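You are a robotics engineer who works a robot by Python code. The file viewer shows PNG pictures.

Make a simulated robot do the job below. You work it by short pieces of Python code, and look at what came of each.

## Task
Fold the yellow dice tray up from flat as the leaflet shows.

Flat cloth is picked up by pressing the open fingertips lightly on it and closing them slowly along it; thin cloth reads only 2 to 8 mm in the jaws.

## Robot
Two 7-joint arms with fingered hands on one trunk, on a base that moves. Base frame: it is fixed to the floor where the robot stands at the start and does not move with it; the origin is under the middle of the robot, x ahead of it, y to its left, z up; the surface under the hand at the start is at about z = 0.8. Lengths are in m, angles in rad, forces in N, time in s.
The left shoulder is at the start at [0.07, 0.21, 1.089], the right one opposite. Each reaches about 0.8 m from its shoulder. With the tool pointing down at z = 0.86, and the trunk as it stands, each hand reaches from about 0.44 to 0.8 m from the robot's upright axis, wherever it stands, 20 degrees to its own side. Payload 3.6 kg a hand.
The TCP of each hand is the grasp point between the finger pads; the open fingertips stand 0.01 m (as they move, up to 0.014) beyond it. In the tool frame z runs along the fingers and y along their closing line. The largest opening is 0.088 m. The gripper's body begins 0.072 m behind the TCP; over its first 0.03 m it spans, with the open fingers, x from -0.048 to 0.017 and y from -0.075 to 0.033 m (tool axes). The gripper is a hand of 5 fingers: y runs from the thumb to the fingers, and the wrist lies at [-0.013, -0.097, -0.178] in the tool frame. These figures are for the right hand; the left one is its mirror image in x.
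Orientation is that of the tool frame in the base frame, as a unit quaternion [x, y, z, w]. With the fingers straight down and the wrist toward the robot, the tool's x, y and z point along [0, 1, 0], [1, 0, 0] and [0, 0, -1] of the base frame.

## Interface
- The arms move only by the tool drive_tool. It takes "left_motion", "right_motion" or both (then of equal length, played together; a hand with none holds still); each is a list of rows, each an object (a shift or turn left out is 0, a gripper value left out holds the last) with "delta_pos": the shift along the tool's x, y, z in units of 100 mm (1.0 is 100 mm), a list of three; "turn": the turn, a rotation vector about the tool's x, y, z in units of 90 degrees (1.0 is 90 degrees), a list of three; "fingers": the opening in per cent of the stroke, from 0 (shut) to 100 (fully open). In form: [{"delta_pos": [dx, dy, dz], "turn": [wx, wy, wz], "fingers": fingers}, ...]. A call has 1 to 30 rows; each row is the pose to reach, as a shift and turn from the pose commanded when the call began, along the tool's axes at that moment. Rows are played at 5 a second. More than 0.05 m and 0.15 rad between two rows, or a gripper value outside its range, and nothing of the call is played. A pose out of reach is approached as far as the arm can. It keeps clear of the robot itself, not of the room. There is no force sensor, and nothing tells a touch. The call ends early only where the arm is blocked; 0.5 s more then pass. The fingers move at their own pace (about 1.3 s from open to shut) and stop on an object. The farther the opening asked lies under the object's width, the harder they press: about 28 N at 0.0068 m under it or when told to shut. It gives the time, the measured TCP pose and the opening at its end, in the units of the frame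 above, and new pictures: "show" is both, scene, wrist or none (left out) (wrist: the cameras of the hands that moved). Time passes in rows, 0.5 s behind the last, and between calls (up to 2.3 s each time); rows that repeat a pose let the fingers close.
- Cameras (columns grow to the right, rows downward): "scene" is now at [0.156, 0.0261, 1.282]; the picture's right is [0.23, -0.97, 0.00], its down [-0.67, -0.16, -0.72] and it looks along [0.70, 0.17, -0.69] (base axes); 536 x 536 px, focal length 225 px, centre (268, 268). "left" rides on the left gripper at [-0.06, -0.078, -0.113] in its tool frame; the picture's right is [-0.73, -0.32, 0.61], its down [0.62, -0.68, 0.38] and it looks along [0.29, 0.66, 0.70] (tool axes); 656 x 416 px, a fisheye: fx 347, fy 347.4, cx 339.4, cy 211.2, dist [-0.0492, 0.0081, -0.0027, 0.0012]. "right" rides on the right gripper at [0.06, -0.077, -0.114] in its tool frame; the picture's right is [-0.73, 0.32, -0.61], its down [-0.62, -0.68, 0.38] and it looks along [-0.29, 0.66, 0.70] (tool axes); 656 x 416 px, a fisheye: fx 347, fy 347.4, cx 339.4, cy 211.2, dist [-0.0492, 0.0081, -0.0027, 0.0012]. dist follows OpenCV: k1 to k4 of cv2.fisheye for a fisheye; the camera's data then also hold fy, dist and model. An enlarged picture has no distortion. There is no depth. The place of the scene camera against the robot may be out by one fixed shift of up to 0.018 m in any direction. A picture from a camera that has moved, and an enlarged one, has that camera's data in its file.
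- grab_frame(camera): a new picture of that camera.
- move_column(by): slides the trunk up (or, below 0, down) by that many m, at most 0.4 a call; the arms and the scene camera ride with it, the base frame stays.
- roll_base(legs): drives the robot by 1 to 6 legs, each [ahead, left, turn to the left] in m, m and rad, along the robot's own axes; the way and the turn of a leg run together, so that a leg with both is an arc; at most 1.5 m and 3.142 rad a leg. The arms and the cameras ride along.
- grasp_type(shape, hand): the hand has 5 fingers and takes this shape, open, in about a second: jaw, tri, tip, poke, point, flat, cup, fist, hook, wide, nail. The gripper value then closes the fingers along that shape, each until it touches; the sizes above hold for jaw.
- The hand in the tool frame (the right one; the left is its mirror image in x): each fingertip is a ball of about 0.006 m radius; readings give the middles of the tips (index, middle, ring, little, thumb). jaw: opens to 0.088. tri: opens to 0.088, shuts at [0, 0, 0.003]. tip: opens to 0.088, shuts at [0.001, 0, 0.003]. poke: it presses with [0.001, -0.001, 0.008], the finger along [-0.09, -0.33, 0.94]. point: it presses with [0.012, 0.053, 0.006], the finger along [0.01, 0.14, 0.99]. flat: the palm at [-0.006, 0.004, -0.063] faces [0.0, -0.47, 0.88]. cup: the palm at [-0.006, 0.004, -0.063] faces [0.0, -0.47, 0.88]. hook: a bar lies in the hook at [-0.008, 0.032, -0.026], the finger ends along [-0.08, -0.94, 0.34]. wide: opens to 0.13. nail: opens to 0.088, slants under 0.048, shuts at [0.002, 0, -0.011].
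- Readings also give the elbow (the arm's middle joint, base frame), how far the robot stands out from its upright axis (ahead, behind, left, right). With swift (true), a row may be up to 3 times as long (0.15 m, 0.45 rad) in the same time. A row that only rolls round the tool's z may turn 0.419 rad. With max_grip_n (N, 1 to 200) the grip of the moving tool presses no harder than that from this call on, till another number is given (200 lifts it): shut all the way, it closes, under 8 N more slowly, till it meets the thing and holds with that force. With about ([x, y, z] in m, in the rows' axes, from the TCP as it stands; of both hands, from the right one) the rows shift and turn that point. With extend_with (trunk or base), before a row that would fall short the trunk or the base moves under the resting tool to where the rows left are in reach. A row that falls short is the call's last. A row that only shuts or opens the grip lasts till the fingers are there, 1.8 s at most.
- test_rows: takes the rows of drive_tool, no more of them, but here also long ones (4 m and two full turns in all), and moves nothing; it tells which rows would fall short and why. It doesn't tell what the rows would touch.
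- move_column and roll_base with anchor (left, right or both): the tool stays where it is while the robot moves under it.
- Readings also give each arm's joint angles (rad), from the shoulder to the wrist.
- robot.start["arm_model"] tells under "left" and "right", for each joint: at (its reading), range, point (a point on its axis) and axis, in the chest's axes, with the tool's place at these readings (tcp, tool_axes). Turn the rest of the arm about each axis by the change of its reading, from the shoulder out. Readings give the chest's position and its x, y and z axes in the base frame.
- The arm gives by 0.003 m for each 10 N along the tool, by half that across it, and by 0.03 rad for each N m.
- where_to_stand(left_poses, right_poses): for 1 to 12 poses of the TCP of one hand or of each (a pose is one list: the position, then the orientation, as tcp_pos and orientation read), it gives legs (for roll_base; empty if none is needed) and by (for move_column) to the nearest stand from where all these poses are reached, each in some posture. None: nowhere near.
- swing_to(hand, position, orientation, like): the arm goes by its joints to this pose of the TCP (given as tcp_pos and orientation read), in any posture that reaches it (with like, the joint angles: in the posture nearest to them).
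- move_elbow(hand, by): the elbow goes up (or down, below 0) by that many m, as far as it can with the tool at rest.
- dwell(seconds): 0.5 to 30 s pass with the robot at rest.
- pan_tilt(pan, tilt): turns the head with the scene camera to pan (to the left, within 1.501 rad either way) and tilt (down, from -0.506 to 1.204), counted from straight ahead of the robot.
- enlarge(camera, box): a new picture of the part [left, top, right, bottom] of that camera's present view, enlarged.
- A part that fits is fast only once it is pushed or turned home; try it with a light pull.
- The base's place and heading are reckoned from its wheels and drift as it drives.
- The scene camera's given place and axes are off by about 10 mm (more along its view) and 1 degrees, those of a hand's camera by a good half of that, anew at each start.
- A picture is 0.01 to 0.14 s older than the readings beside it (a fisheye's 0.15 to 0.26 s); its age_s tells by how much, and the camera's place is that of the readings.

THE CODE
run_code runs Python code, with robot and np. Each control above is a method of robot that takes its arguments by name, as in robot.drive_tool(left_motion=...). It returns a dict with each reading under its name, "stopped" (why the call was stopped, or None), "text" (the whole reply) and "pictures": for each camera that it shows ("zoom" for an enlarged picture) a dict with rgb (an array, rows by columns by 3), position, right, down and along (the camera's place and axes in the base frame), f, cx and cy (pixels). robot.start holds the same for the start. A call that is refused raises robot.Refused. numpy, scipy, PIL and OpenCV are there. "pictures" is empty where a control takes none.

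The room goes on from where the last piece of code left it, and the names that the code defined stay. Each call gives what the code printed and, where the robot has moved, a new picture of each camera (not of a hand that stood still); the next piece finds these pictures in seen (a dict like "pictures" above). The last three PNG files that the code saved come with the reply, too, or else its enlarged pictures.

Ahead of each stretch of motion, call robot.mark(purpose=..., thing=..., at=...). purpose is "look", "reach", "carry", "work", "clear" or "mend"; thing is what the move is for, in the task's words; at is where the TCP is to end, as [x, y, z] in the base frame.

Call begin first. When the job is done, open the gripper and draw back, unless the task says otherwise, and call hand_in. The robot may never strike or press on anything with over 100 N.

Request:
begin()

```text
The code runs in /workdir/runs/start0.
t: 0.0
left_tcp_pos: [0.4043, 0.395, 1.0785]
left_orientation: [0.707, 0.707, -0.001, 0.001]
left_gripper_width: 0.0876
left_shape: jaw
left_fingertips: [[-0.0041, 0.0487, 0.0024], [0.0094, 0.0494, 0.0028], [0.0227, 0.0503, 0.0003], [0.0355, 0.0478, -0.0162], [0.0001, -0.0506, 0.0005]]
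left_joint angles: [0.599, 1.934, -0.22, 2.094, 1.77, -1.166, 0.45]
left_elbow: [0.0348, 0.4988, 1.1921]
right_tcp_pos: [0.4368, -0.0217, 1.0341]
right_orientation: [0.708, 0.706, 0.0, 0.0]
right_gripper_width: 0.0876
right_shape: jaw
right_fingertips: [[0.0049, 0.0485, 0.0014], [-0.01, 0.0496, 0.0029], [-0.0227, 0.0502, -0.0001], [-0.0354, 0.0485, -0.0155], [0.0002, -0.05, 0.0014]]
right_joint angles: [2.194, 0.473, -1.763, 2.126, 1.445, -1.41, 1.667]
right_elbow: [0.3039, -0.3229, 1.252]
trunk travel left (down, up): [-0.625, 0.315]
robot x, y, heading: [-0.0019, 0.0012, -0.001]
stands out: [0.5, 0.267, 0.574, 0.386]
chest position: [0.0015, 0.0019, 1.0886]
chest axes: [[1.0, 0.0, -0.0019], [0.0, 1.0, -0.0012], [0.0019, 0.0012, 1.0]]
head pan, tilt: [0.232, 0.759]
at 0 s; pictures: scene, right, left
```

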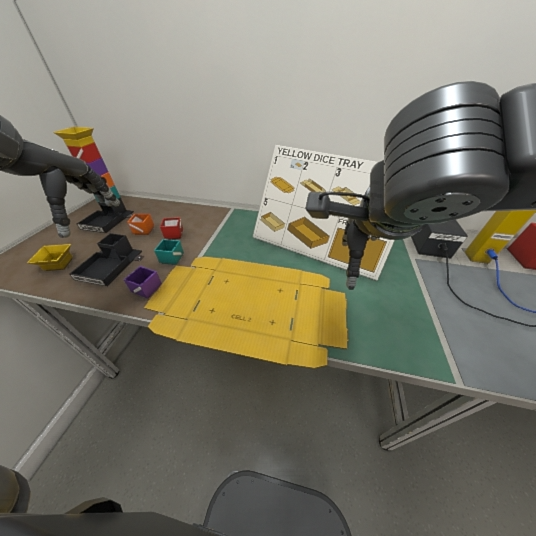

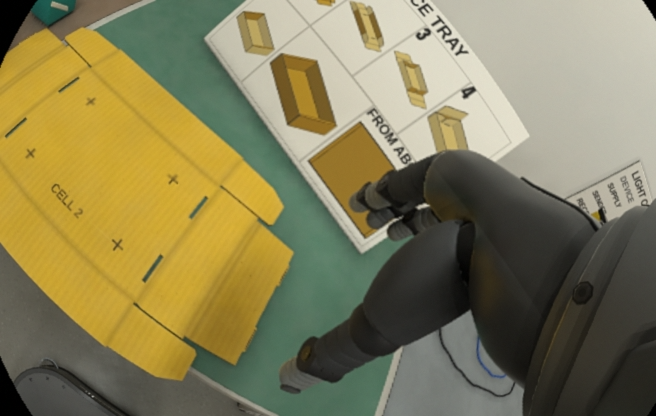

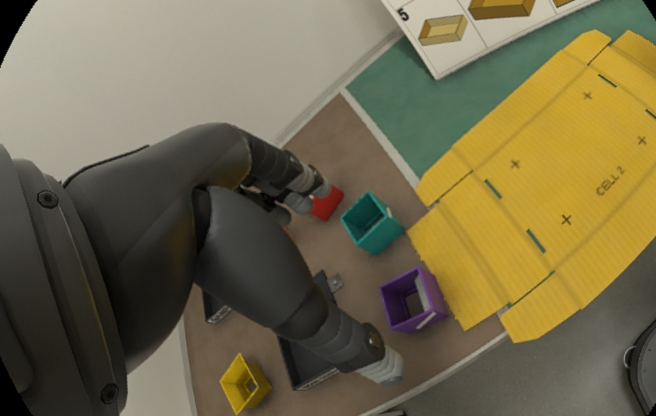

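```python
print(robot.start.keys())
print(robot.start['arm_model'])
for k,v in robot.start['pictures'].items():
    print(k,{a:b for a,b in v.items() if a!='rgb'})
r=robot.enlarge(camera='scene',box=[245,135,395,285])
r=robot.enlarge(camera='right',box=[200,0,540,260])
r=robot.enlarge(camera='scene',box=[135,200,365,400])
```

```text
dict_keys(['stopped', 'text', 't', 'left_tcp_pos', 'left_orientation', 'left_gripper_width', 'left_shape', 'left_fingertips', 'left_joint angles', 'left_elbow', 'right_tcp_pos', 'right_orientation', 'right_gripper_width', 'right_shape', 'right_fingertips', 'right_joint angles', 'right_elbow', 'trunk travel left (down, up)', 'robot x, y, heading', 'stands out', 'chest position', 'chest axes', 'head pan, tilt', 'pictures', 'arm_model'])
{'left': {'at': [0.599, 1.93435, -0.21991, 2.09474, 1.77046, -1.16571, 0.45082], 'range': [[-1.15192, 2.96706], [-0.40143, 2.56563], [-2.56563, 2.56563], [0.03491, 2.51327], [-2.86234, 2.86234], [-1.41372, 1.41372], [-3.00197, 3.00197]], 'point': [[0.0679, 0.141, 0.0004], [0.0679, 0.209, 0.0005], [0.0494, 0.295, 0.0276], [0.0331, 0.4978, 0.102], [0.125, 0.4852, 0.1323], [0.3027, 0.4058, 0.1689], [0.3359, 0.4059, 0.125]], 'axis': [[0.0, -1.0, -0.0012], [0.8248, -0.0007, 0.5654], [0.201, -0.9343, -0.2944], [0.3358, 0.3481, -0.8753], [-0.8974, 0.4007, -0.1849], [-0.3472, -0.8997, -0.2644], [-0.604, -0.0012, 0.797]], 'slides': [False, False, False, False, False, False, False], 'tcp': [0.4001, 0.3935, -0.0087], 'tool_axes': [[0.0, 1.0, 0.0015], [1.0, 0.0, 0.0027], [0.0027, 0.0015, -1.0]]}, 'right': {'at': [2.19475, 0.47316, -1.76191, 2.12616, 1.44548, -1.4111, 1.66766], 'range': [[-1.15192, 2.96706], [-0.40143, 2.56563], [-2.56563, 2.56563], [0.03491, 2.51327], [-2.86234, 2.86234], [-1.41372, 1.41372], [-3.00197, 3.00197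]], 'point': [[0.068, -0.1437, 0.0001], [0.068, -0.2116, 0.0], [0.1343, -0.2536, 0.0479], [0.3031, -0.3262, 0.163], [0.3303, -0.2325, 0.1606], [0.3347, -0.0378, 0.1246], [0.3679, -0.0377, 0.0808]], 'axis': [[0.0, -1.0, -0.0012], [0.5858, 0.001, -0.8105], [0.7214, -0.4564, 0.5208], [-0.5049, 0.1681, 0.8467], [0.0224, 0.9831, -0.1819], [0.793, 0.0933, 0.6021], [0.6047, 0.0007, -0.7965]], 'slides': [False, False, False, False, False, False, False], 'tcp': [0.4322, -0.0249, -0.0529], 'tool_axes': [[0.0022, 1.0, 0.0026], [1.0, -0.0022, 0.0036], [0.0036, 0.0026, -1.0]]}}
scene {'position': array([0.156 , 0.0261, 1.282 ]), 'right': array([ 2.300e-01, -9.732e-01,  7.000e-04]), 'down': array([-0.6713, -0.1592, -0.7239]), 'along': array([ 0.7046,  0.166 , -0.6899]), 'f': 224.9, 'cx': 268.0, 'cy': 268.0, 'age_s': 0.026}
right {'position': array([0.3591, 0.037 , 1.1475]), 'right': array([ 0.3214, -0.7266,  0.6072]), 'down': array([-0.6831, -0.6219, -0.3827]), 'along': array([ 0.6558, -0.2919, -0.6962]), 'f': 347.0, 'cx': 339.4, 'cy': 211.2, 'fy': 347.4, 'dist': array([-0.0492,  0.0081, -0.0027,  0.0012]), 'model': 'fisheye', 'age_s': 0.221}
left {'position': array([0.3264, 0.3371, 1.1929]), 'right': array([-0.3229, -0.7262, -0.6071]), 'down': array([-0.6824,  0.6231, -0.3823]), 'along': array([ 0.6559,  0.2908, -0.6967]), 'f': 347.0, 'cx': 339.4, 'cy': 211.2, 'fy': 347.4, 'dist': array([-0.0492,  0.0081, -0.0027,  0.0012]), 'model': 'fisheye', 'age_s': 0.21}
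at 0 s; pictures: 002_zoom.png, 003_zoom.png, 004_zoom.png
```

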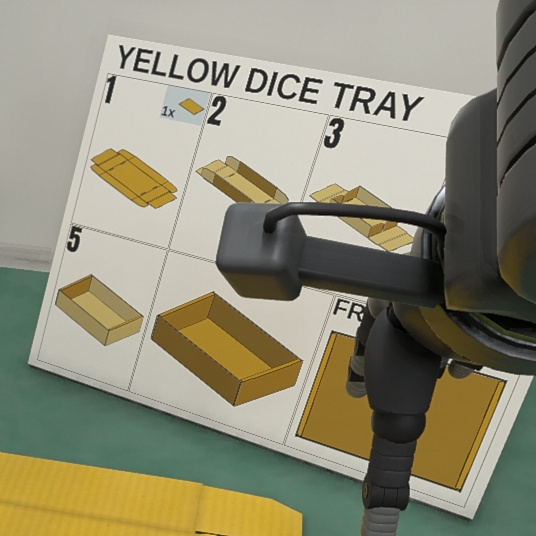

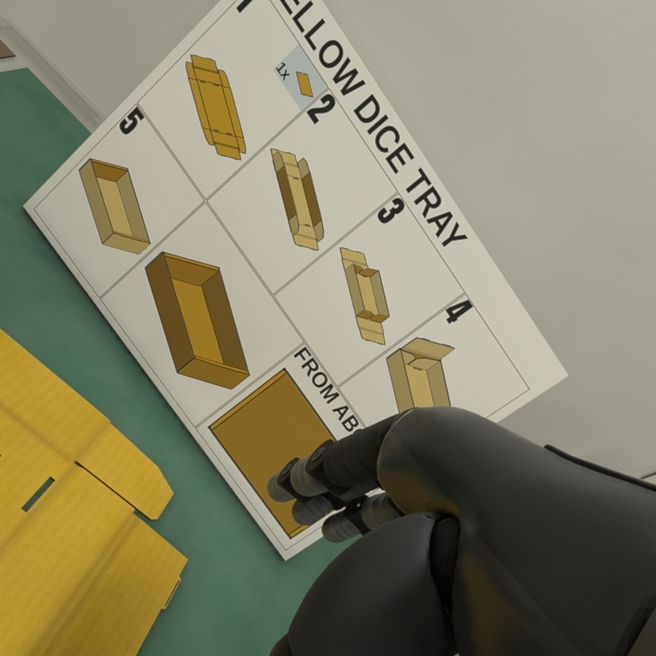

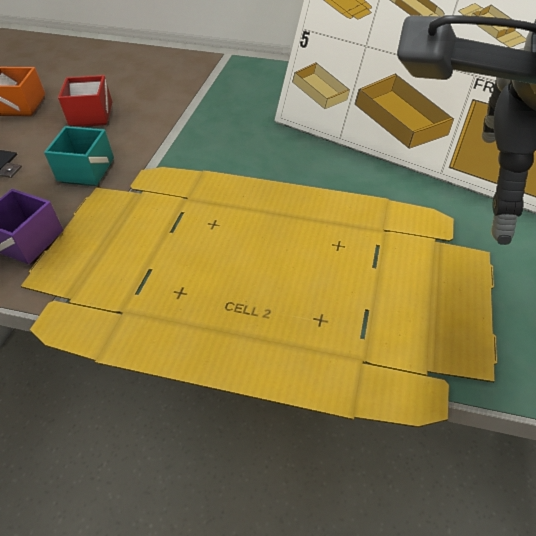

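```python
r=robot.enlarge(camera='right',box=[290,-10+10,400,110])
r=robot.enlarge(camera='right',box=[370,40,480,160])
r=robot.enlarge(camera='right',box=[220,0,350,140])
```

```text
at 0 s; pictures: 005_zoom.png, 006_zoom.png, 007_zoom.png
```

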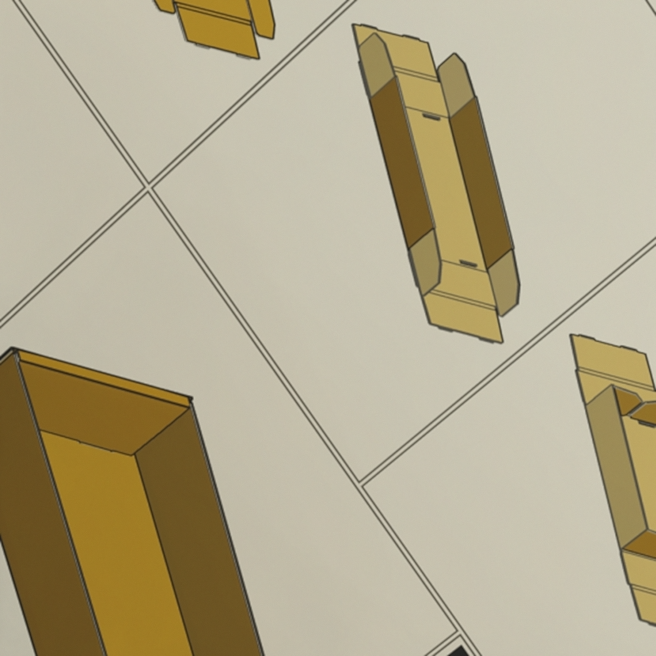

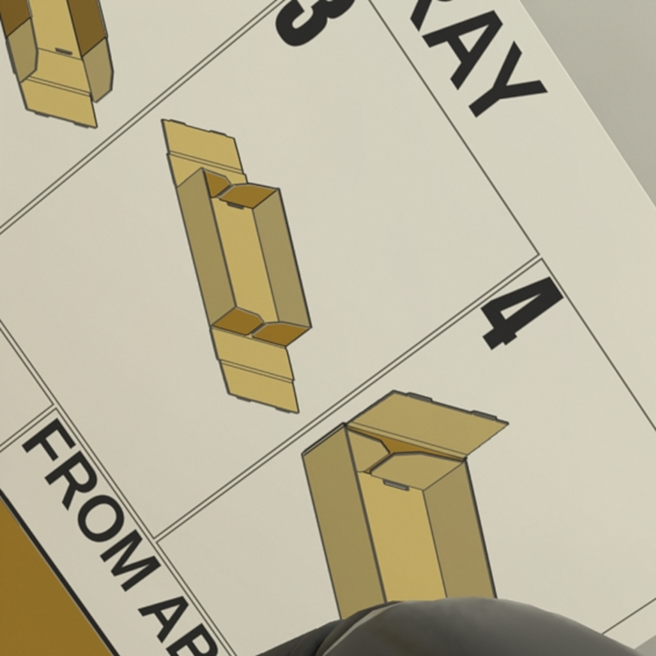

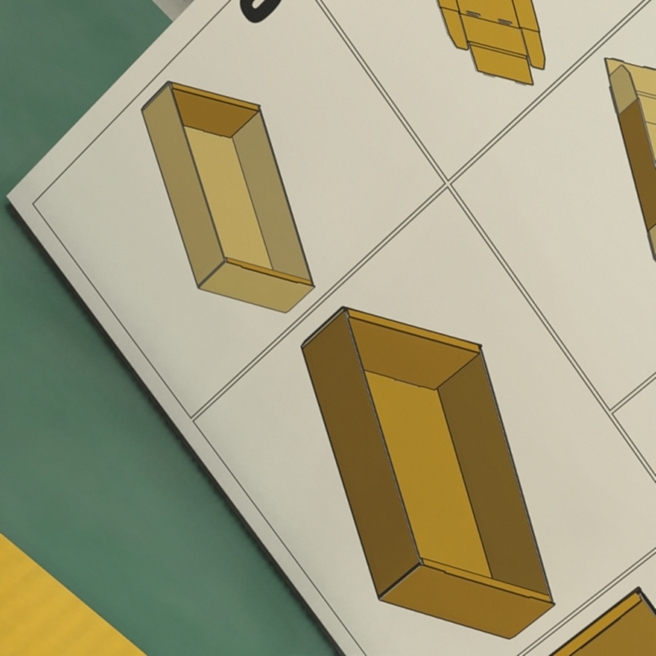

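```python
import cv2
from PIL import Image, ImageDraw
from scipy.spatial.transform import Rotation as Rot
np.set_printoptions(precision=4,suppress=True,linewidth=160)
def ray(p,u,v):
    if p.get('model')=='fisheye':
        K=np.array([[p['f'],0,p['cx']],[0,p['fy'],p['cy']],[0,0,1]])
        x,y=cv2.fisheye.undistortPoints(np.array([[[u,v]]],float),K,np.array(p['dist'],float))[0,0]
    else:
        x=(u-p['cx'])/p['f'];y=(v-p['cy'])/p['f']
    d=x*np.array(p['right'])+y*np.array(p['down'])+np.array(p['along'])
    return np.array(p['position']),d/np.linalg.norm(d)
def onz(p,u,v,z):
    o,d=ray(p,u,v);return o+d*(z-o[2])/d[2]
def proj(p,X):
    X=np.array(X,float)-p['position']
    c=np.array([X@p['right'],X@p['down'],X@p['along']])
    if p.get('model')=='fisheye':
        r=np.hypot(c[0],c[1]);th=np.arctan2(r,c[2]);k=p['dist']
        td=th*(1+k[0]*th**2+k[1]*th**4+k[2]*th**6+k[3]*th**8)
        return np.array([p['cx']+p['f']*td*c[0]/r,p['cy']+p['fy']*td*c[1]/r])
    return np.array([p['cx']+p['f']*c[0]/c[2],p['cy']+p['f']*c[1]/c[2]])
def tri(obs):
    A=np.zeros((3,3));b=np.zeros(3);rs=[]
    for p,u,v in obs:
        o,d=ray(p,u,v);M=np.eye(3)-np.outer(d,d);A+=M;b+=M@o;rs.append((o,M))
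    X=np.linalg.solve(A,b)
    return X,[np.linalg.norm(M@(X-o)) for o,M in rs]
def zoom(c,box): return robot.enlarge(camera=c,box=box)['pictures']['zoom']
zs=zoom('scene',[140,205,356,421])
zr=zoom('right',[0,20,330,390])
zl=zoom('left',[380,20,656,360])
for z in (zs,zr,zl): print({a:b for a,b in z.items() if a!='rgb'},z['rgb'].shape)
```

```text
{'position': array([0.156 , 0.0261, 1.282 ]), 'right': array([ 0.23  , -0.9732,  0.0007]), 'down': array([-0.6713, -0.1592, -0.7239]), 'along': array([ 0.7046,  0.166 , -0.6899]), 'f': 558.0, 'cx': 317.6, 'cy': 156.3, 'age_s': 0.026} (536, 536, 3)
{'position': array([0.3591, 0.037 , 1.1475]), 'right': array([ 0.3214, -0.7266,  0.6072]), 'down': array([-0.6831, -0.6219, -0.3827]), 'along': array([ 0.6558, -0.2919, -0.6962]), 'f': 152.9, 'cx': 327.8, 'cy': 327.8, 'age_s': 0.221} (656, 656, 3)
{'position': array([0.3264, 0.3371, 1.1929]), 'right': array([-0.3229, -0.7262, -0.6071]), 'down': array([-0.6824,  0.6231, -0.3823]), 'along': array([ 0.6559,  0.2908, -0.6967]), 'f': 226.3, 'cx': 170.5, 'cy': 485.2, 'age_s': 0.21} (656, 656, 3)
at 0 s; pictures: 008_zoom.png, 009_zoom.png, 010_zoom.png
```

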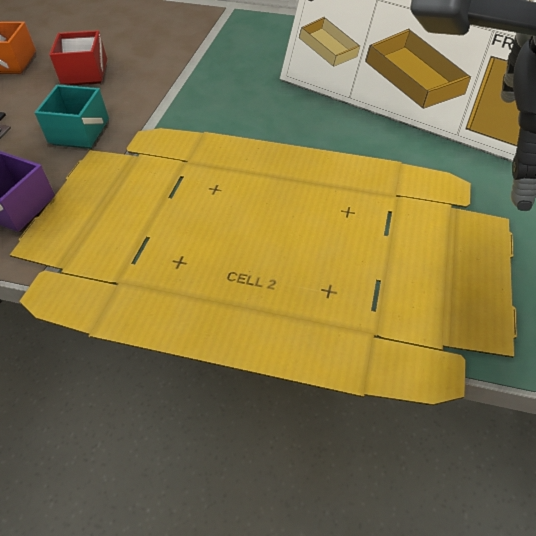

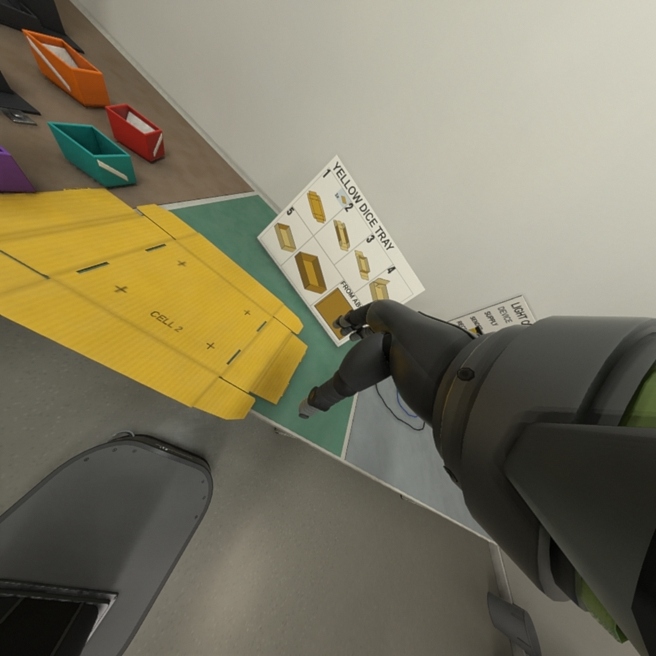

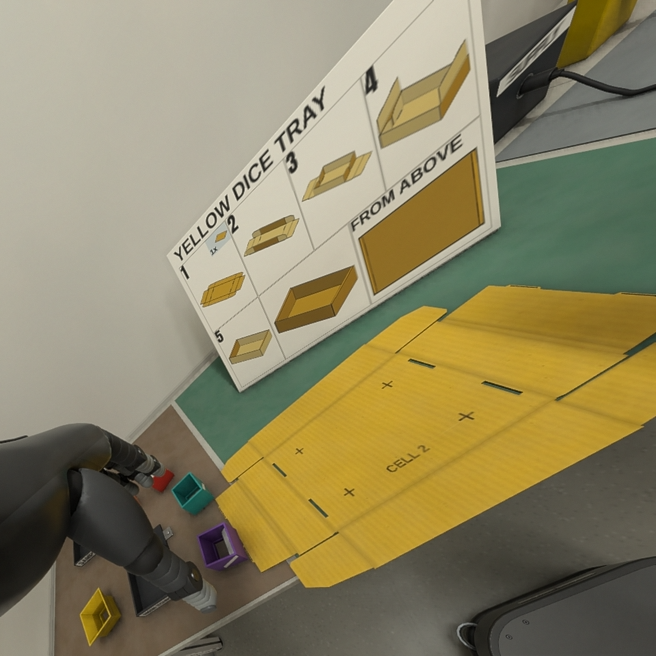

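```python
P0=robot.start['pictures']
cr={'FL':[(zs,215,189.5),(P0['right'],91,101.5),(P0['left'],515,164)],
'NL':[(zs,179.5,262.5),(P0['right'],30,153.5),(P0['left'],566.5,219.5)],
'FR':[(zs,348,212),(P0['right'],173,179),(P0['left'],587.5,96)],
'NR':[(zs,329,291.5),(P0['right'],117.5,244.5),(P0['left'],642,140.5)]}
for k,o in cr.items():
    print(k,tri(o),tri(o[1:]))
    for p,u,v in o: print('   ',onz(p,u,v,0.803))
def ortho(p,z,xr=(0.3,0.8),yr=(-0.2,0.55),s=1400):
    H=int((xr[1]-xr[0])*s);W=int((yr[1]-yr[0])*s)
    X=xr[1]-np.arange(H)/s;Y=yr[1]-np.arange(W)/s
    XX,YY=np.meshgrid(X,Y,indexing='ij')
    Pn=np.stack([XX,YY,np.full_like(XX,z)],-1)-p['position']
    c=np.stack([Pn@p['right'],Pn@p['down'],Pn@p['along']],-1)
    if p.get('model')=='fisheye':
        r=np.hypot(c[...,0],c[...,1]);th=np.arctan2(r,c[...,2]);k=p['dist']
        td=th*(1+k[0]*th**2+k[1]*th**4+k[2]*th**6+k[3]*th**8)
        u=p['cx']+p['f']*td*c[...,0]/r;v=p['cy']+p['fy']*td*c[...,1]/r
    else:
        u=p['cx']+p['f']*c[...,0]/c[...,2];v=p['cy']+p['f']*c[...,1]/c[...,2]
    im=cv2.remap(np.ascontiguousarray(p['rgb']),u.astype('f4'),v.astype('f4'),cv2.INTER_CUBIC)
    im=Image.fromarray(im);d=ImageDraw.Draw(im)
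    for x in np.arange(np.ceil(xr[0]*20)/20,xr[1],0.05):
        d.line([(0,(xr[1]-x)*s),(12,(xr[1]-x)*s)],fill='red');d.text((14,(xr[1]-x)*s-5),'%.2f'%x,fill='red')
        for y in np.arange(np.ceil(yr[0]*20)/20,yr[1],0.05):
            a,b=(yr[1]-y)*s,(xr[1]-x)*s;d.ellipse([a-1,b-1,a+1,b+1],fill='blue')
    for y in np.arange(np.ceil(yr[0]*20)/20,yr[1],0.05):
        d.line([((yr[1]-y)*s,0),((yr[1]-y)*s,12)],fill='red');d.text(((yr[1]-y)*s-10,14),'%.2f'%y,fill='red')
    return im
ortho(zs,0.803).save('o1.png');ortho(P0['right'],0.803).save('o2.png');ortho(zl,0.803).save('o3.png')
```

```text
FL (array([0.5629, 0.248 , 0.7952]), [np.float64(0.004896427430349625), np.float64(0.002306305028525494), np.float64(0.0030333738963521013)]) (array([0.5625, 0.2488, 0.791 ]), [np.float64(0.0002734588617819324), np.float64(0.0002734588617818158)])
    [0.5626 0.2453 0.803 ]
    [0.556  0.2417 0.803 ]
    [0.5552 0.2514 0.803 ]
NL (array([0.4566, 0.2471, 0.7968]), [np.float64(0.0036757535805251257), np.float64(0.0007939210616071832), np.float64(0.0031580710895090357)]) (array([0.4557, 0.2481, 0.7938]), [np.float64(0.0010185211827390865), np.float64(0.0010185211827390033)])
    [0.4568 0.244  0.803 ]
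    [0.4542 0.2428 0.803 ]
    [0.4516 0.2502 0.803 ]
FR (array([0.5614, 0.0911, 0.7977]), [np.float64(0.0070007392353617455), np.float64(0.0036551949582758784), np.float64(0.0034689140202575157)]) (array([0.5592, 0.0931, 0.7957]), [np.float64(0.0001789967753347043), np.float64(0.00017899677533475986)])
    [0.5646 0.0871 0.803 ]
    [0.5548 0.0919 0.803 ]
    [0.5551 0.0976 0.803 ]
NR (array([0.4563, 0.0905, 0.7986]), [np.float64(0.0062900956932115636), np.float64(0.0030813848911441437), np.float64(0.0035796534498987913)]) (array([0.4542, 0.0932, 0.7981]), [np.float64(0.0006881536696432215), np.float64(0.0006881536696432827)])
    [0.4586 0.0856 0.803 ]
    [0.4535 0.0924 0.803 ]
    [0.4519 0.0963 0.803 ]
at 0 s; pictures: o1.png, o2.png, o3.png
```

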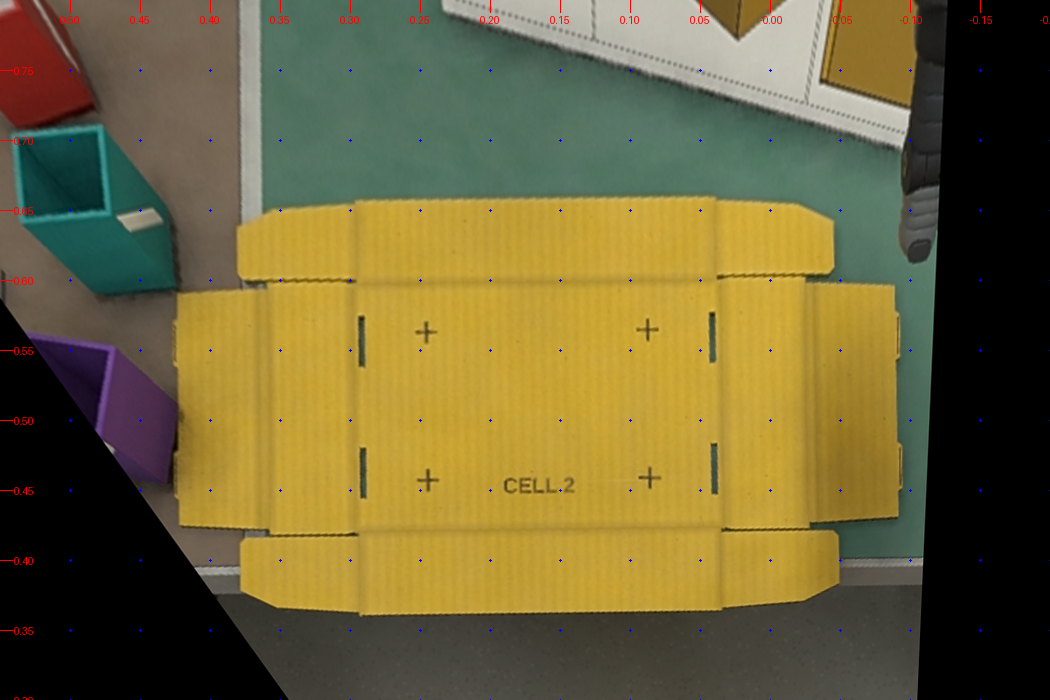

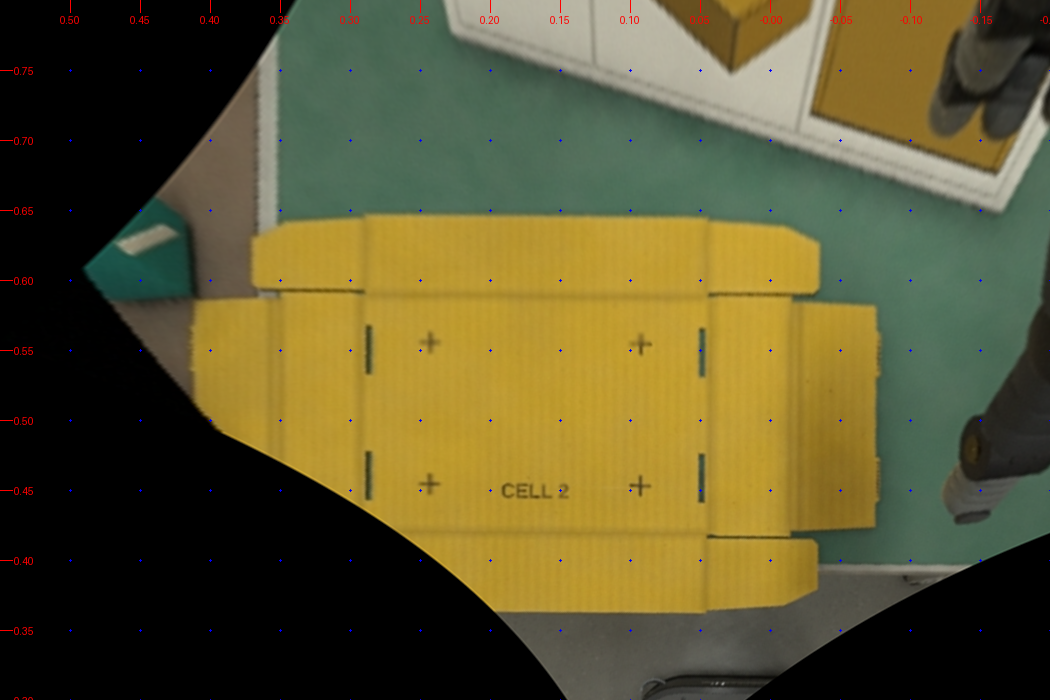

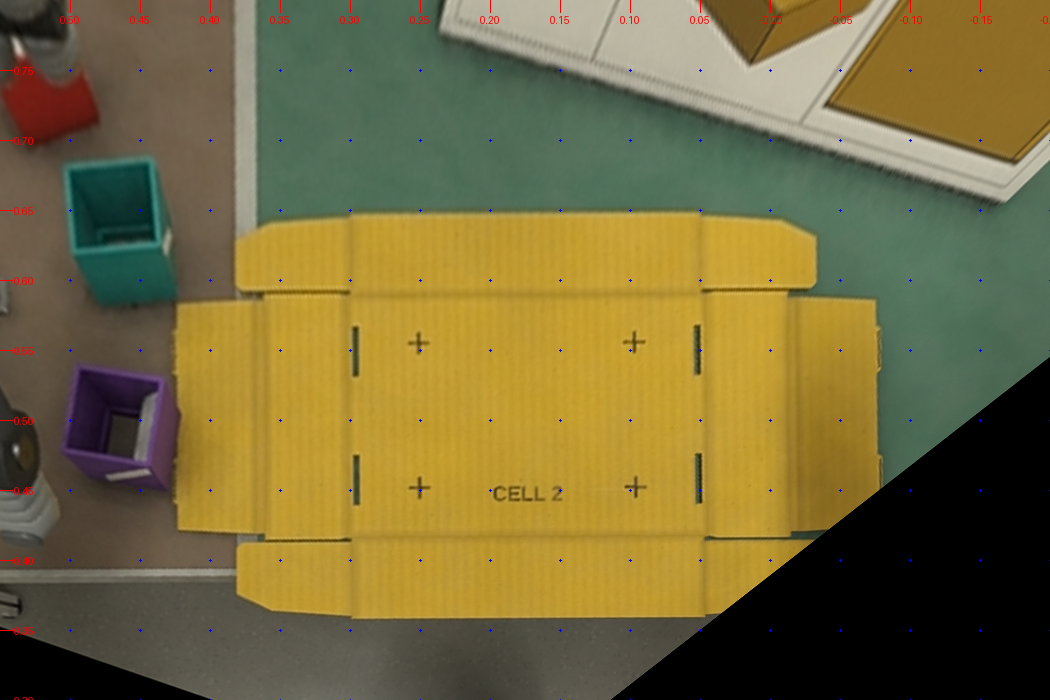

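```python
za=zoom('scene',[135,250,225,340])
zb=zoom('scene',[275,270,375,370])
zc=zoom('right',[130,190,320,390])
```

```text
at 0 s; pictures: 011_zoom.png, 012_zoom.png, 013_zoom.png
```

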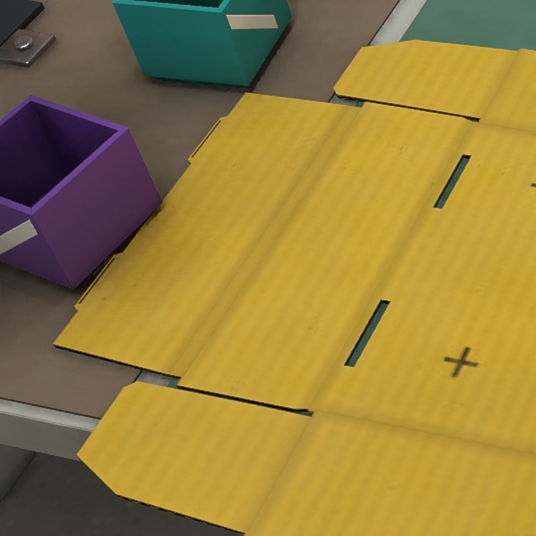

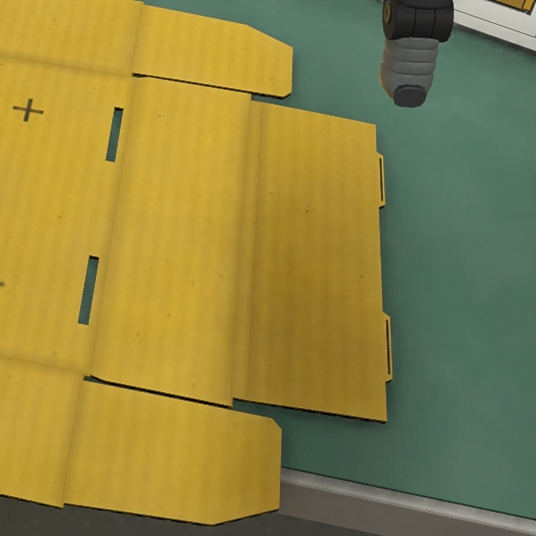

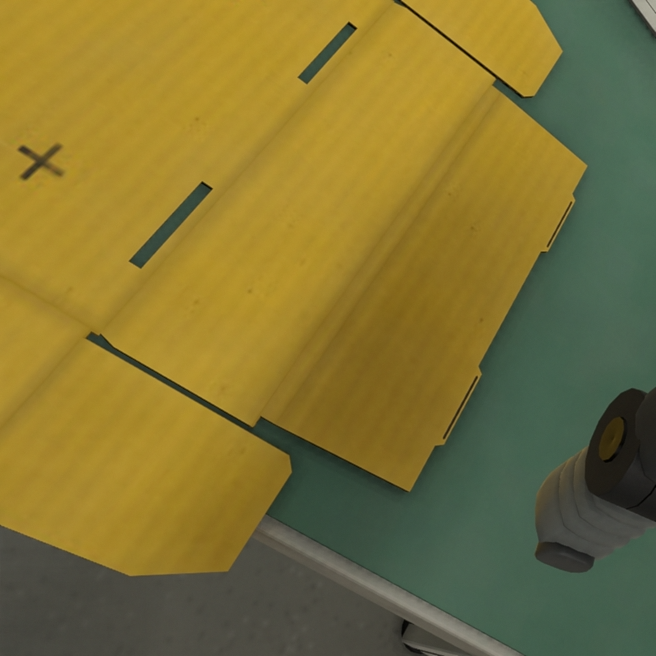

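```python
zd=zoom('left',[370,160,570,350])
ze=zoom('left',[540,10,656,126])
zf=zoom('right',[0,20,130,150])
```

```text
at 0 s; pictures: 014_zoom.png, 015_zoom.png, 016_zoom.png
```

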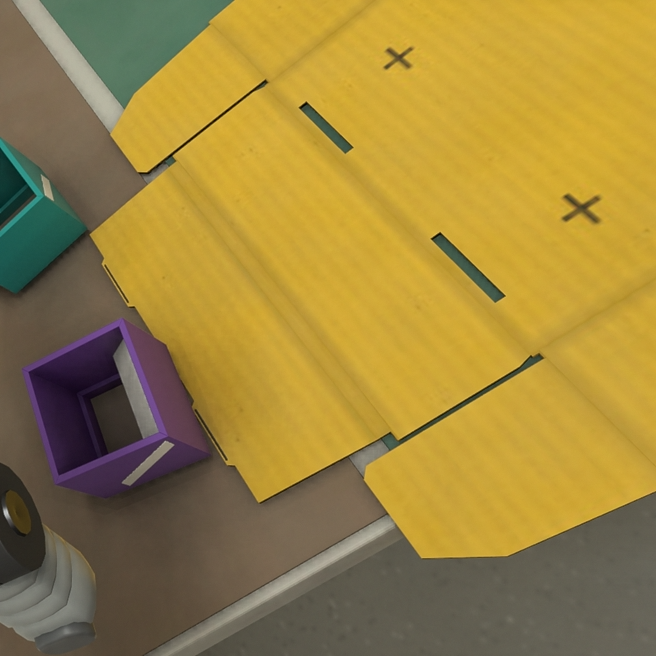

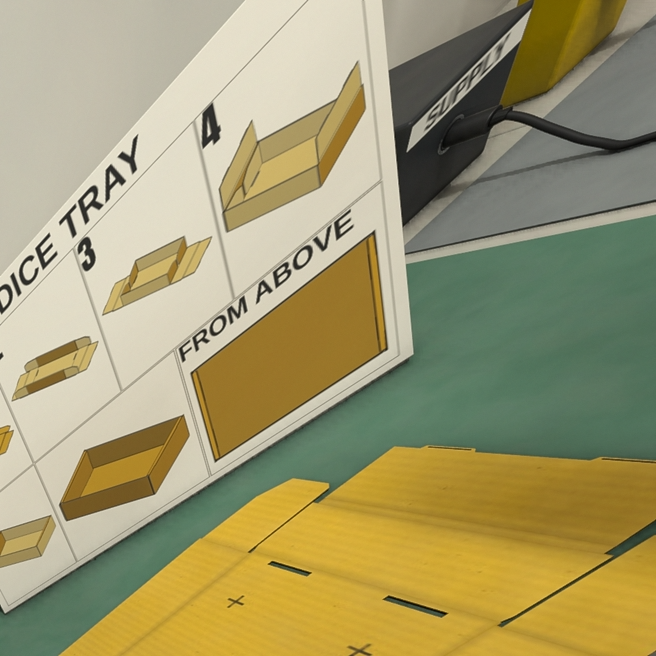

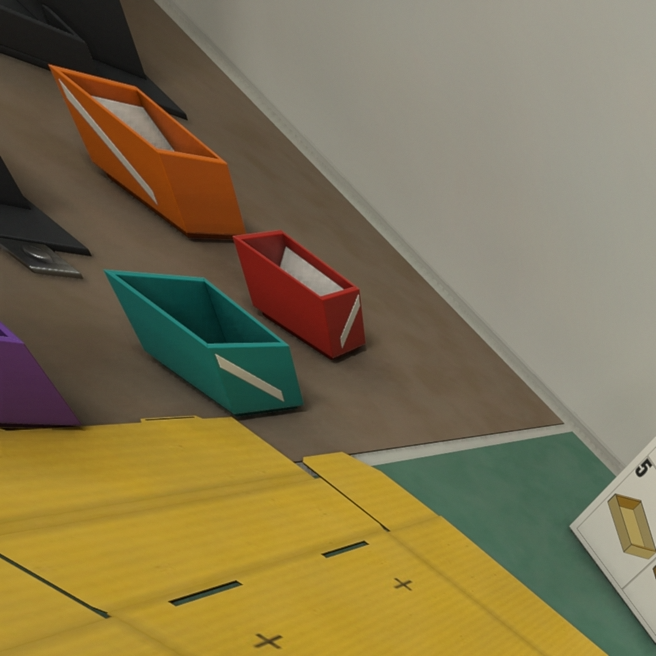

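```python
Z=0.797
def zoom_at(c,X,half=None,P=None):
    p=(P or P0)[c];u,v=proj(p,X)
    W,H=(536,536) if c=='scene' else (656,416)
    h=half or (45 if c=='scene' else 55)
    u=min(max(u,h),W-h);v=min(max(v,h),H-h)
    return zoom(c,[int(u-h),int(v-h),int(u+h),int(v+h)])
def mosaic(c,Z,xr=(0.34,0.68),yr=(-0.11,0.45),s=2400,P=None):
    out=None
    nx,ny=3,5
    H=int((xr[1]-xr[0])*s);W=int((yr[1]-yr[0])*s)
    out=np.zeros((H,W,3),np.uint8);ps=[]
    for i in range(nx):
        for j in range(ny):
            X=[xr[1]-(i+.5)*(xr[1]-xr[0])/nx,yr[1]-(j+.5)*(yr[1]-yr[0])/ny,Z]
            try: ps.append((i,j,zoom_at(c,X,half=(50 if c=='scene' else 85),P=P)))
            except Exception as e: print(e)
    return ps
M={c:mosaic(c,Z) for c in ('scene','left','right')}
def rect(p,z,xr,yr,s):
    H=int((xr[1]-xr[0])*s);W=int((yr[1]-yr[0])*s)
    X=xr[1]-np.arange(H)/s;Y=yr[1]-np.arange(W)/s
    XX,YY=np.meshgrid(X,Y,indexing='ij')
    Pn=np.stack([XX,YY,np.full_like(XX,z)],-1)-p['position']
    c=np.stack([Pn@p['right'],Pn@p['down'],Pn@p['along']],-1)
    u=p['cx']+p['f']*c[...,0]/c[...,2];v=p['cy']+p['f']*c[...,1]/c[...,2]
    h,w=p['rgb'].shape[:2]
    m=np.minimum(np.minimum(u,w-1-u),np.minimum(v,h-1-v))
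    return cv2.remap(np.ascontiguousarray(p['rgb']),u.astype('f4'),v.astype('f4'),cv2.INTER_LINEAR),np.where(m>0,m*p['f'],-1)
xr=(0.34,0.68);yr=(-0.11,0.45);S=2400
O={}
for c in M:
    best=None
    for i,j,p in M[c]:
        im,m=rect(p,Z,xr,yr,S)
        if best is None: best=im.copy();bm=m
        else:
            k=m>bm;best[k]=im[k];bm=np.maximum(bm,m)
    O[c]=best;Image.fromarray(best).save('m_%s.png'%c)
```

```text
at 0 s; pictures: m_scene.png, m_left.png, m_right.png
```

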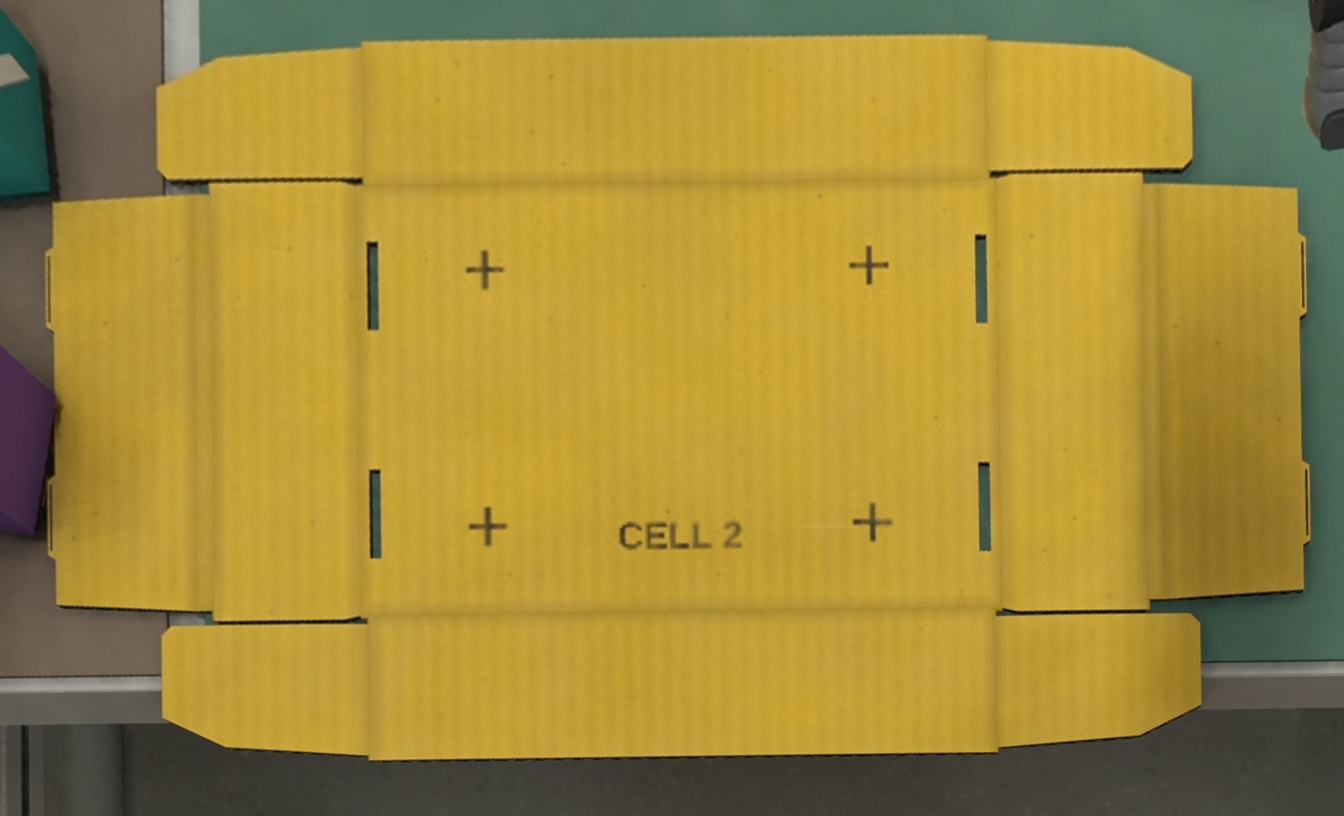

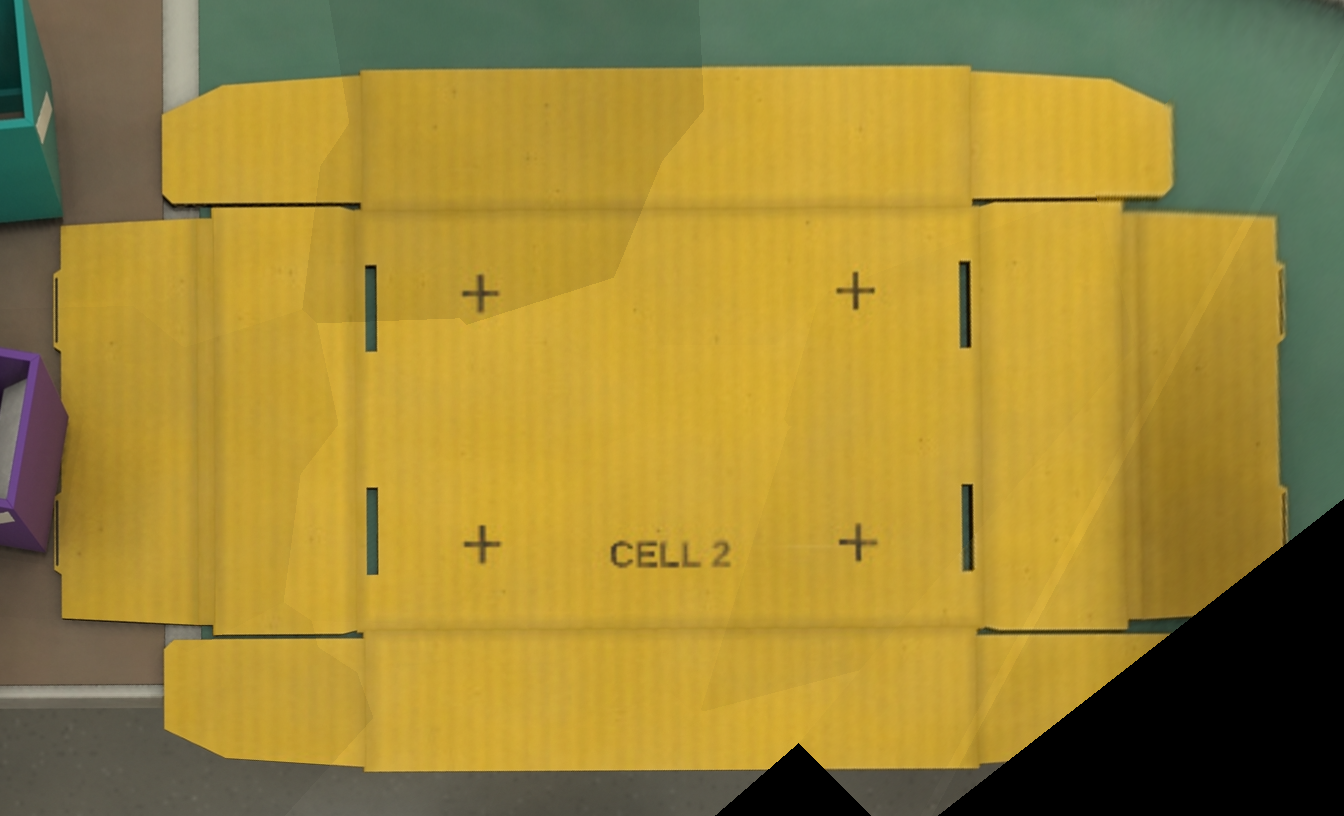

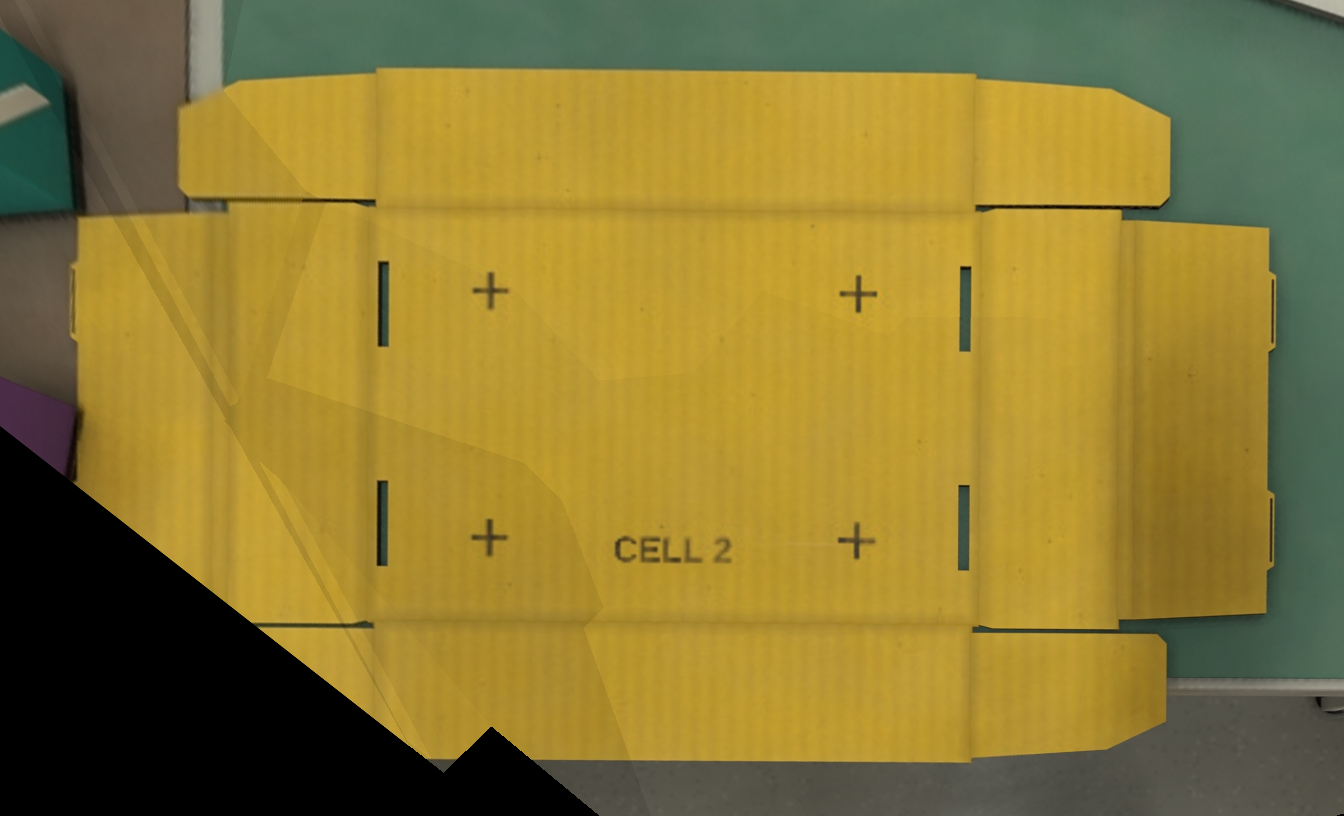

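```python
from scipy.optimize import least_squares
pts={'cFL':[(485,269.5),(480,293),(490,290)],'cFR':[(869,265),(855,290.5),(858,294)],'cNL':[(487.5,526),(482,544),(489,537.5)],'cNR':[(872.5,522),(858,542),(856.5,540.5)],
'FWl':[(362,43),(361,71),(377,68)],'FWr':[(987,35),(971,66),(976,74)],'NWl':[(369,760),(364,771),None],'NWr':[(998,751),(979,768),(971,762)],
'eFL':[(157,87),(162,115),(178,106)],'eFR':[(1191,76),(1171,104),(1170,118)],'eNL':[(163,717),(165,729),None],'eNR':[(1201,705),None,(1166,721)],
'LIf':[(53,202),(61,226),(78,217)],'LIn':[(57,604),(62,618),None],'RIf':[(1297,188),(1276,215),(1269,228)],'RIn':[(1304,590),None,(1266,613)],
'LEf':[(209,183),(212,208),(228,203)],'LEn':[(213,621),(214,634),None],'REf':[(1143,173),(1122,201),(1121,211)],'REn':[(1150,609),(1128,629),(1119,629)],
's1':[(367.5,241.5),(365,265),(378,261.5)],'s2':[(986,234.5),(970,261),(971,266.5)],'s3':[(370.5,558),(367,574),(377,565.5)],'s4':[(991,550),(973,570.5),(969.5,570)]}
cams=['scene','left','right']
names=list(pts)
def m2w(u,v): return np.array([xr[1]-v/S,yr[1]-u/S,Z])
def res(x):
    r=[]
    for ci,c in enumerate(cams):
        dt=x[ci*6:ci*6+3];dr=x[ci*6+3:ci*6+6]
        r+=list(dt/(0.012 if ci==0 else 0.004))+list(dr/(0.012 if ci==0 else 0.007))
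        R=Rot.from_rotvec(dr).as_matrix();o=P0[c]['position']
        for k,n in enumerate(names):
            q=pts[n][ci]
            if q is None: continue
            d=m2w(*q)-o;d=R@d/np.linalg.norm(d);X=x[18+3*k:21+3*k]-(o+dt)
            r+=list((X-d*(X@d))/0.0004)
    Xs=x[18:].reshape(-1,3)
    zb=[Xs[names.index(n),2] for n in ('cFL','cFR','cNL','cNR','s1','s2','s3','s4')]
    r+=list((np.array(zb)-np.mean(zb))/0.0002)
    return np.array(r)
x0=np.r_[np.zeros(18),np.concatenate([m2w(*pts[n][1 if pts[n][1] else 2]) for n in names])]
so=least_squares(res,x0)
print(so.cost,so.x[:18].reshape(3,6))
XS={n:so.x[18+3*k:21+3*k] for k,n in enumerate(names)}
for n in names: print(n,XS[n])
cov=np.linalg.inv(so.jac.T@so.jac);print(np.sqrt(np.diag(cov))[18:21])
```

```text
10.770370230624348 [[-0.0048  0.0124 -0.0159 -0.0028 -0.0055 -0.0124]
 [ 0.0004  0.0001 -0.0032  0.005  -0.0041 -0.0033]
 [ 0.0001 -0.0015  0.0049 -0.0041  0.0031  0.0088]]
cFL [0.5619 0.2505 0.7904]
cFR [0.5621 0.093  0.7904]
cNL [0.4561 0.2503 0.7904]
cNR [0.4562 0.0927 0.7904]
FWl [0.6567 0.3002 0.7897]
FWr [0.6572 0.0433 0.7897]
NWl [0.3609 0.3    0.79  ]
NWr [0.3614 0.0426 0.7906]
eFL [0.6387 0.3842 0.7902]
eFR [ 0.6403 -0.0406  0.7891]
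eNL [0.379  0.3835 0.7908]
eNR [ 0.38   -0.0412  0.7893]
LIf [0.5914 0.4269 0.7903]
LIn [0.4261 0.4268 0.7902]
RIf [ 0.5928 -0.0835  0.7898]
RIn [ 0.4271 -0.0842  0.789 ]
LEf [0.5984 0.3631 0.7903]
LEn [0.4187 0.363  0.7903]
REf [ 0.5999 -0.02    0.7891]
REn [ 0.4194 -0.0206  0.7899]
s1 [0.5739 0.2986 0.7904]
s2 [0.5743 0.0447 0.7904]
s3 [0.4437 0.2984 0.7904]
s4 [0.4441 0.0443 0.7904]
[0.0052 0.0033 0.0074]
at 0 s; pictures: none, as the robot has not moved
```

```python
z1=zoom('scene',[30,150,130,250])
z2=zoom('right',[260,330,346,416])
z3=zoom('right',[340,160,450,260])
print(robot.start['text'])
```

```text
t: 0.0
left_tcp_pos: [0.4043, 0.395, 1.0785]
left_orientation: [0.707, 0.707, -0.001, 0.001]
left_gripper_width: 0.0876
left_shape: jaw
left_fingertips: [[-0.0041, 0.0487, 0.0024], [0.0094, 0.0494, 0.0028], [0.0227, 0.0503, 0.0003], [0.0355, 0.0478, -0.0162], [0.0001, -0.0506, 0.0005]]
left_joint angles: [0.599, 1.934, -0.22, 2.094, 1.77, -1.166, 0.45]
left_elbow: [0.0348, 0.4988, 1.1921]
right_tcp_pos: [0.4368, -0.0217, 1.0341]
right_orientation: [0.708, 0.706, 0.0, 0.0]
right_gripper_width: 0.0876
right_shape: jaw
right_fingertips: [[0.0049, 0.0485, 0.0014], [-0.01, 0.0496, 0.0029], [-0.0227, 0.0502, -0.0001], [-0.0354, 0.0485, -0.0155], [0.0002, -0.05, 0.0014]]
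right_joint angles: [2.194, 0.473, -1.763, 2.126, 1.445, -1.41, 1.667]
right_elbow: [0.3039, -0.3229, 1.252]
trunk travel left (down, up): [-0.625, 0.315]
robot x, y, heading: [-0.0019, 0.0012, -0.001]
stands out: [0.5, 0.267, 0.574, 0.386]
chest position: [0.0015, 0.0019, 1.0886]
chest axes: [[1.0, 0.0, -0.0019], [0.0, 1.0, -0.0012], [0.0019, 0.0012, 1.0]]
head pan, tilt: [0.232, 0.759]
at 0 s; pictures: 062_zoom.png, 063_zoom.png, 064_zoom.png
```

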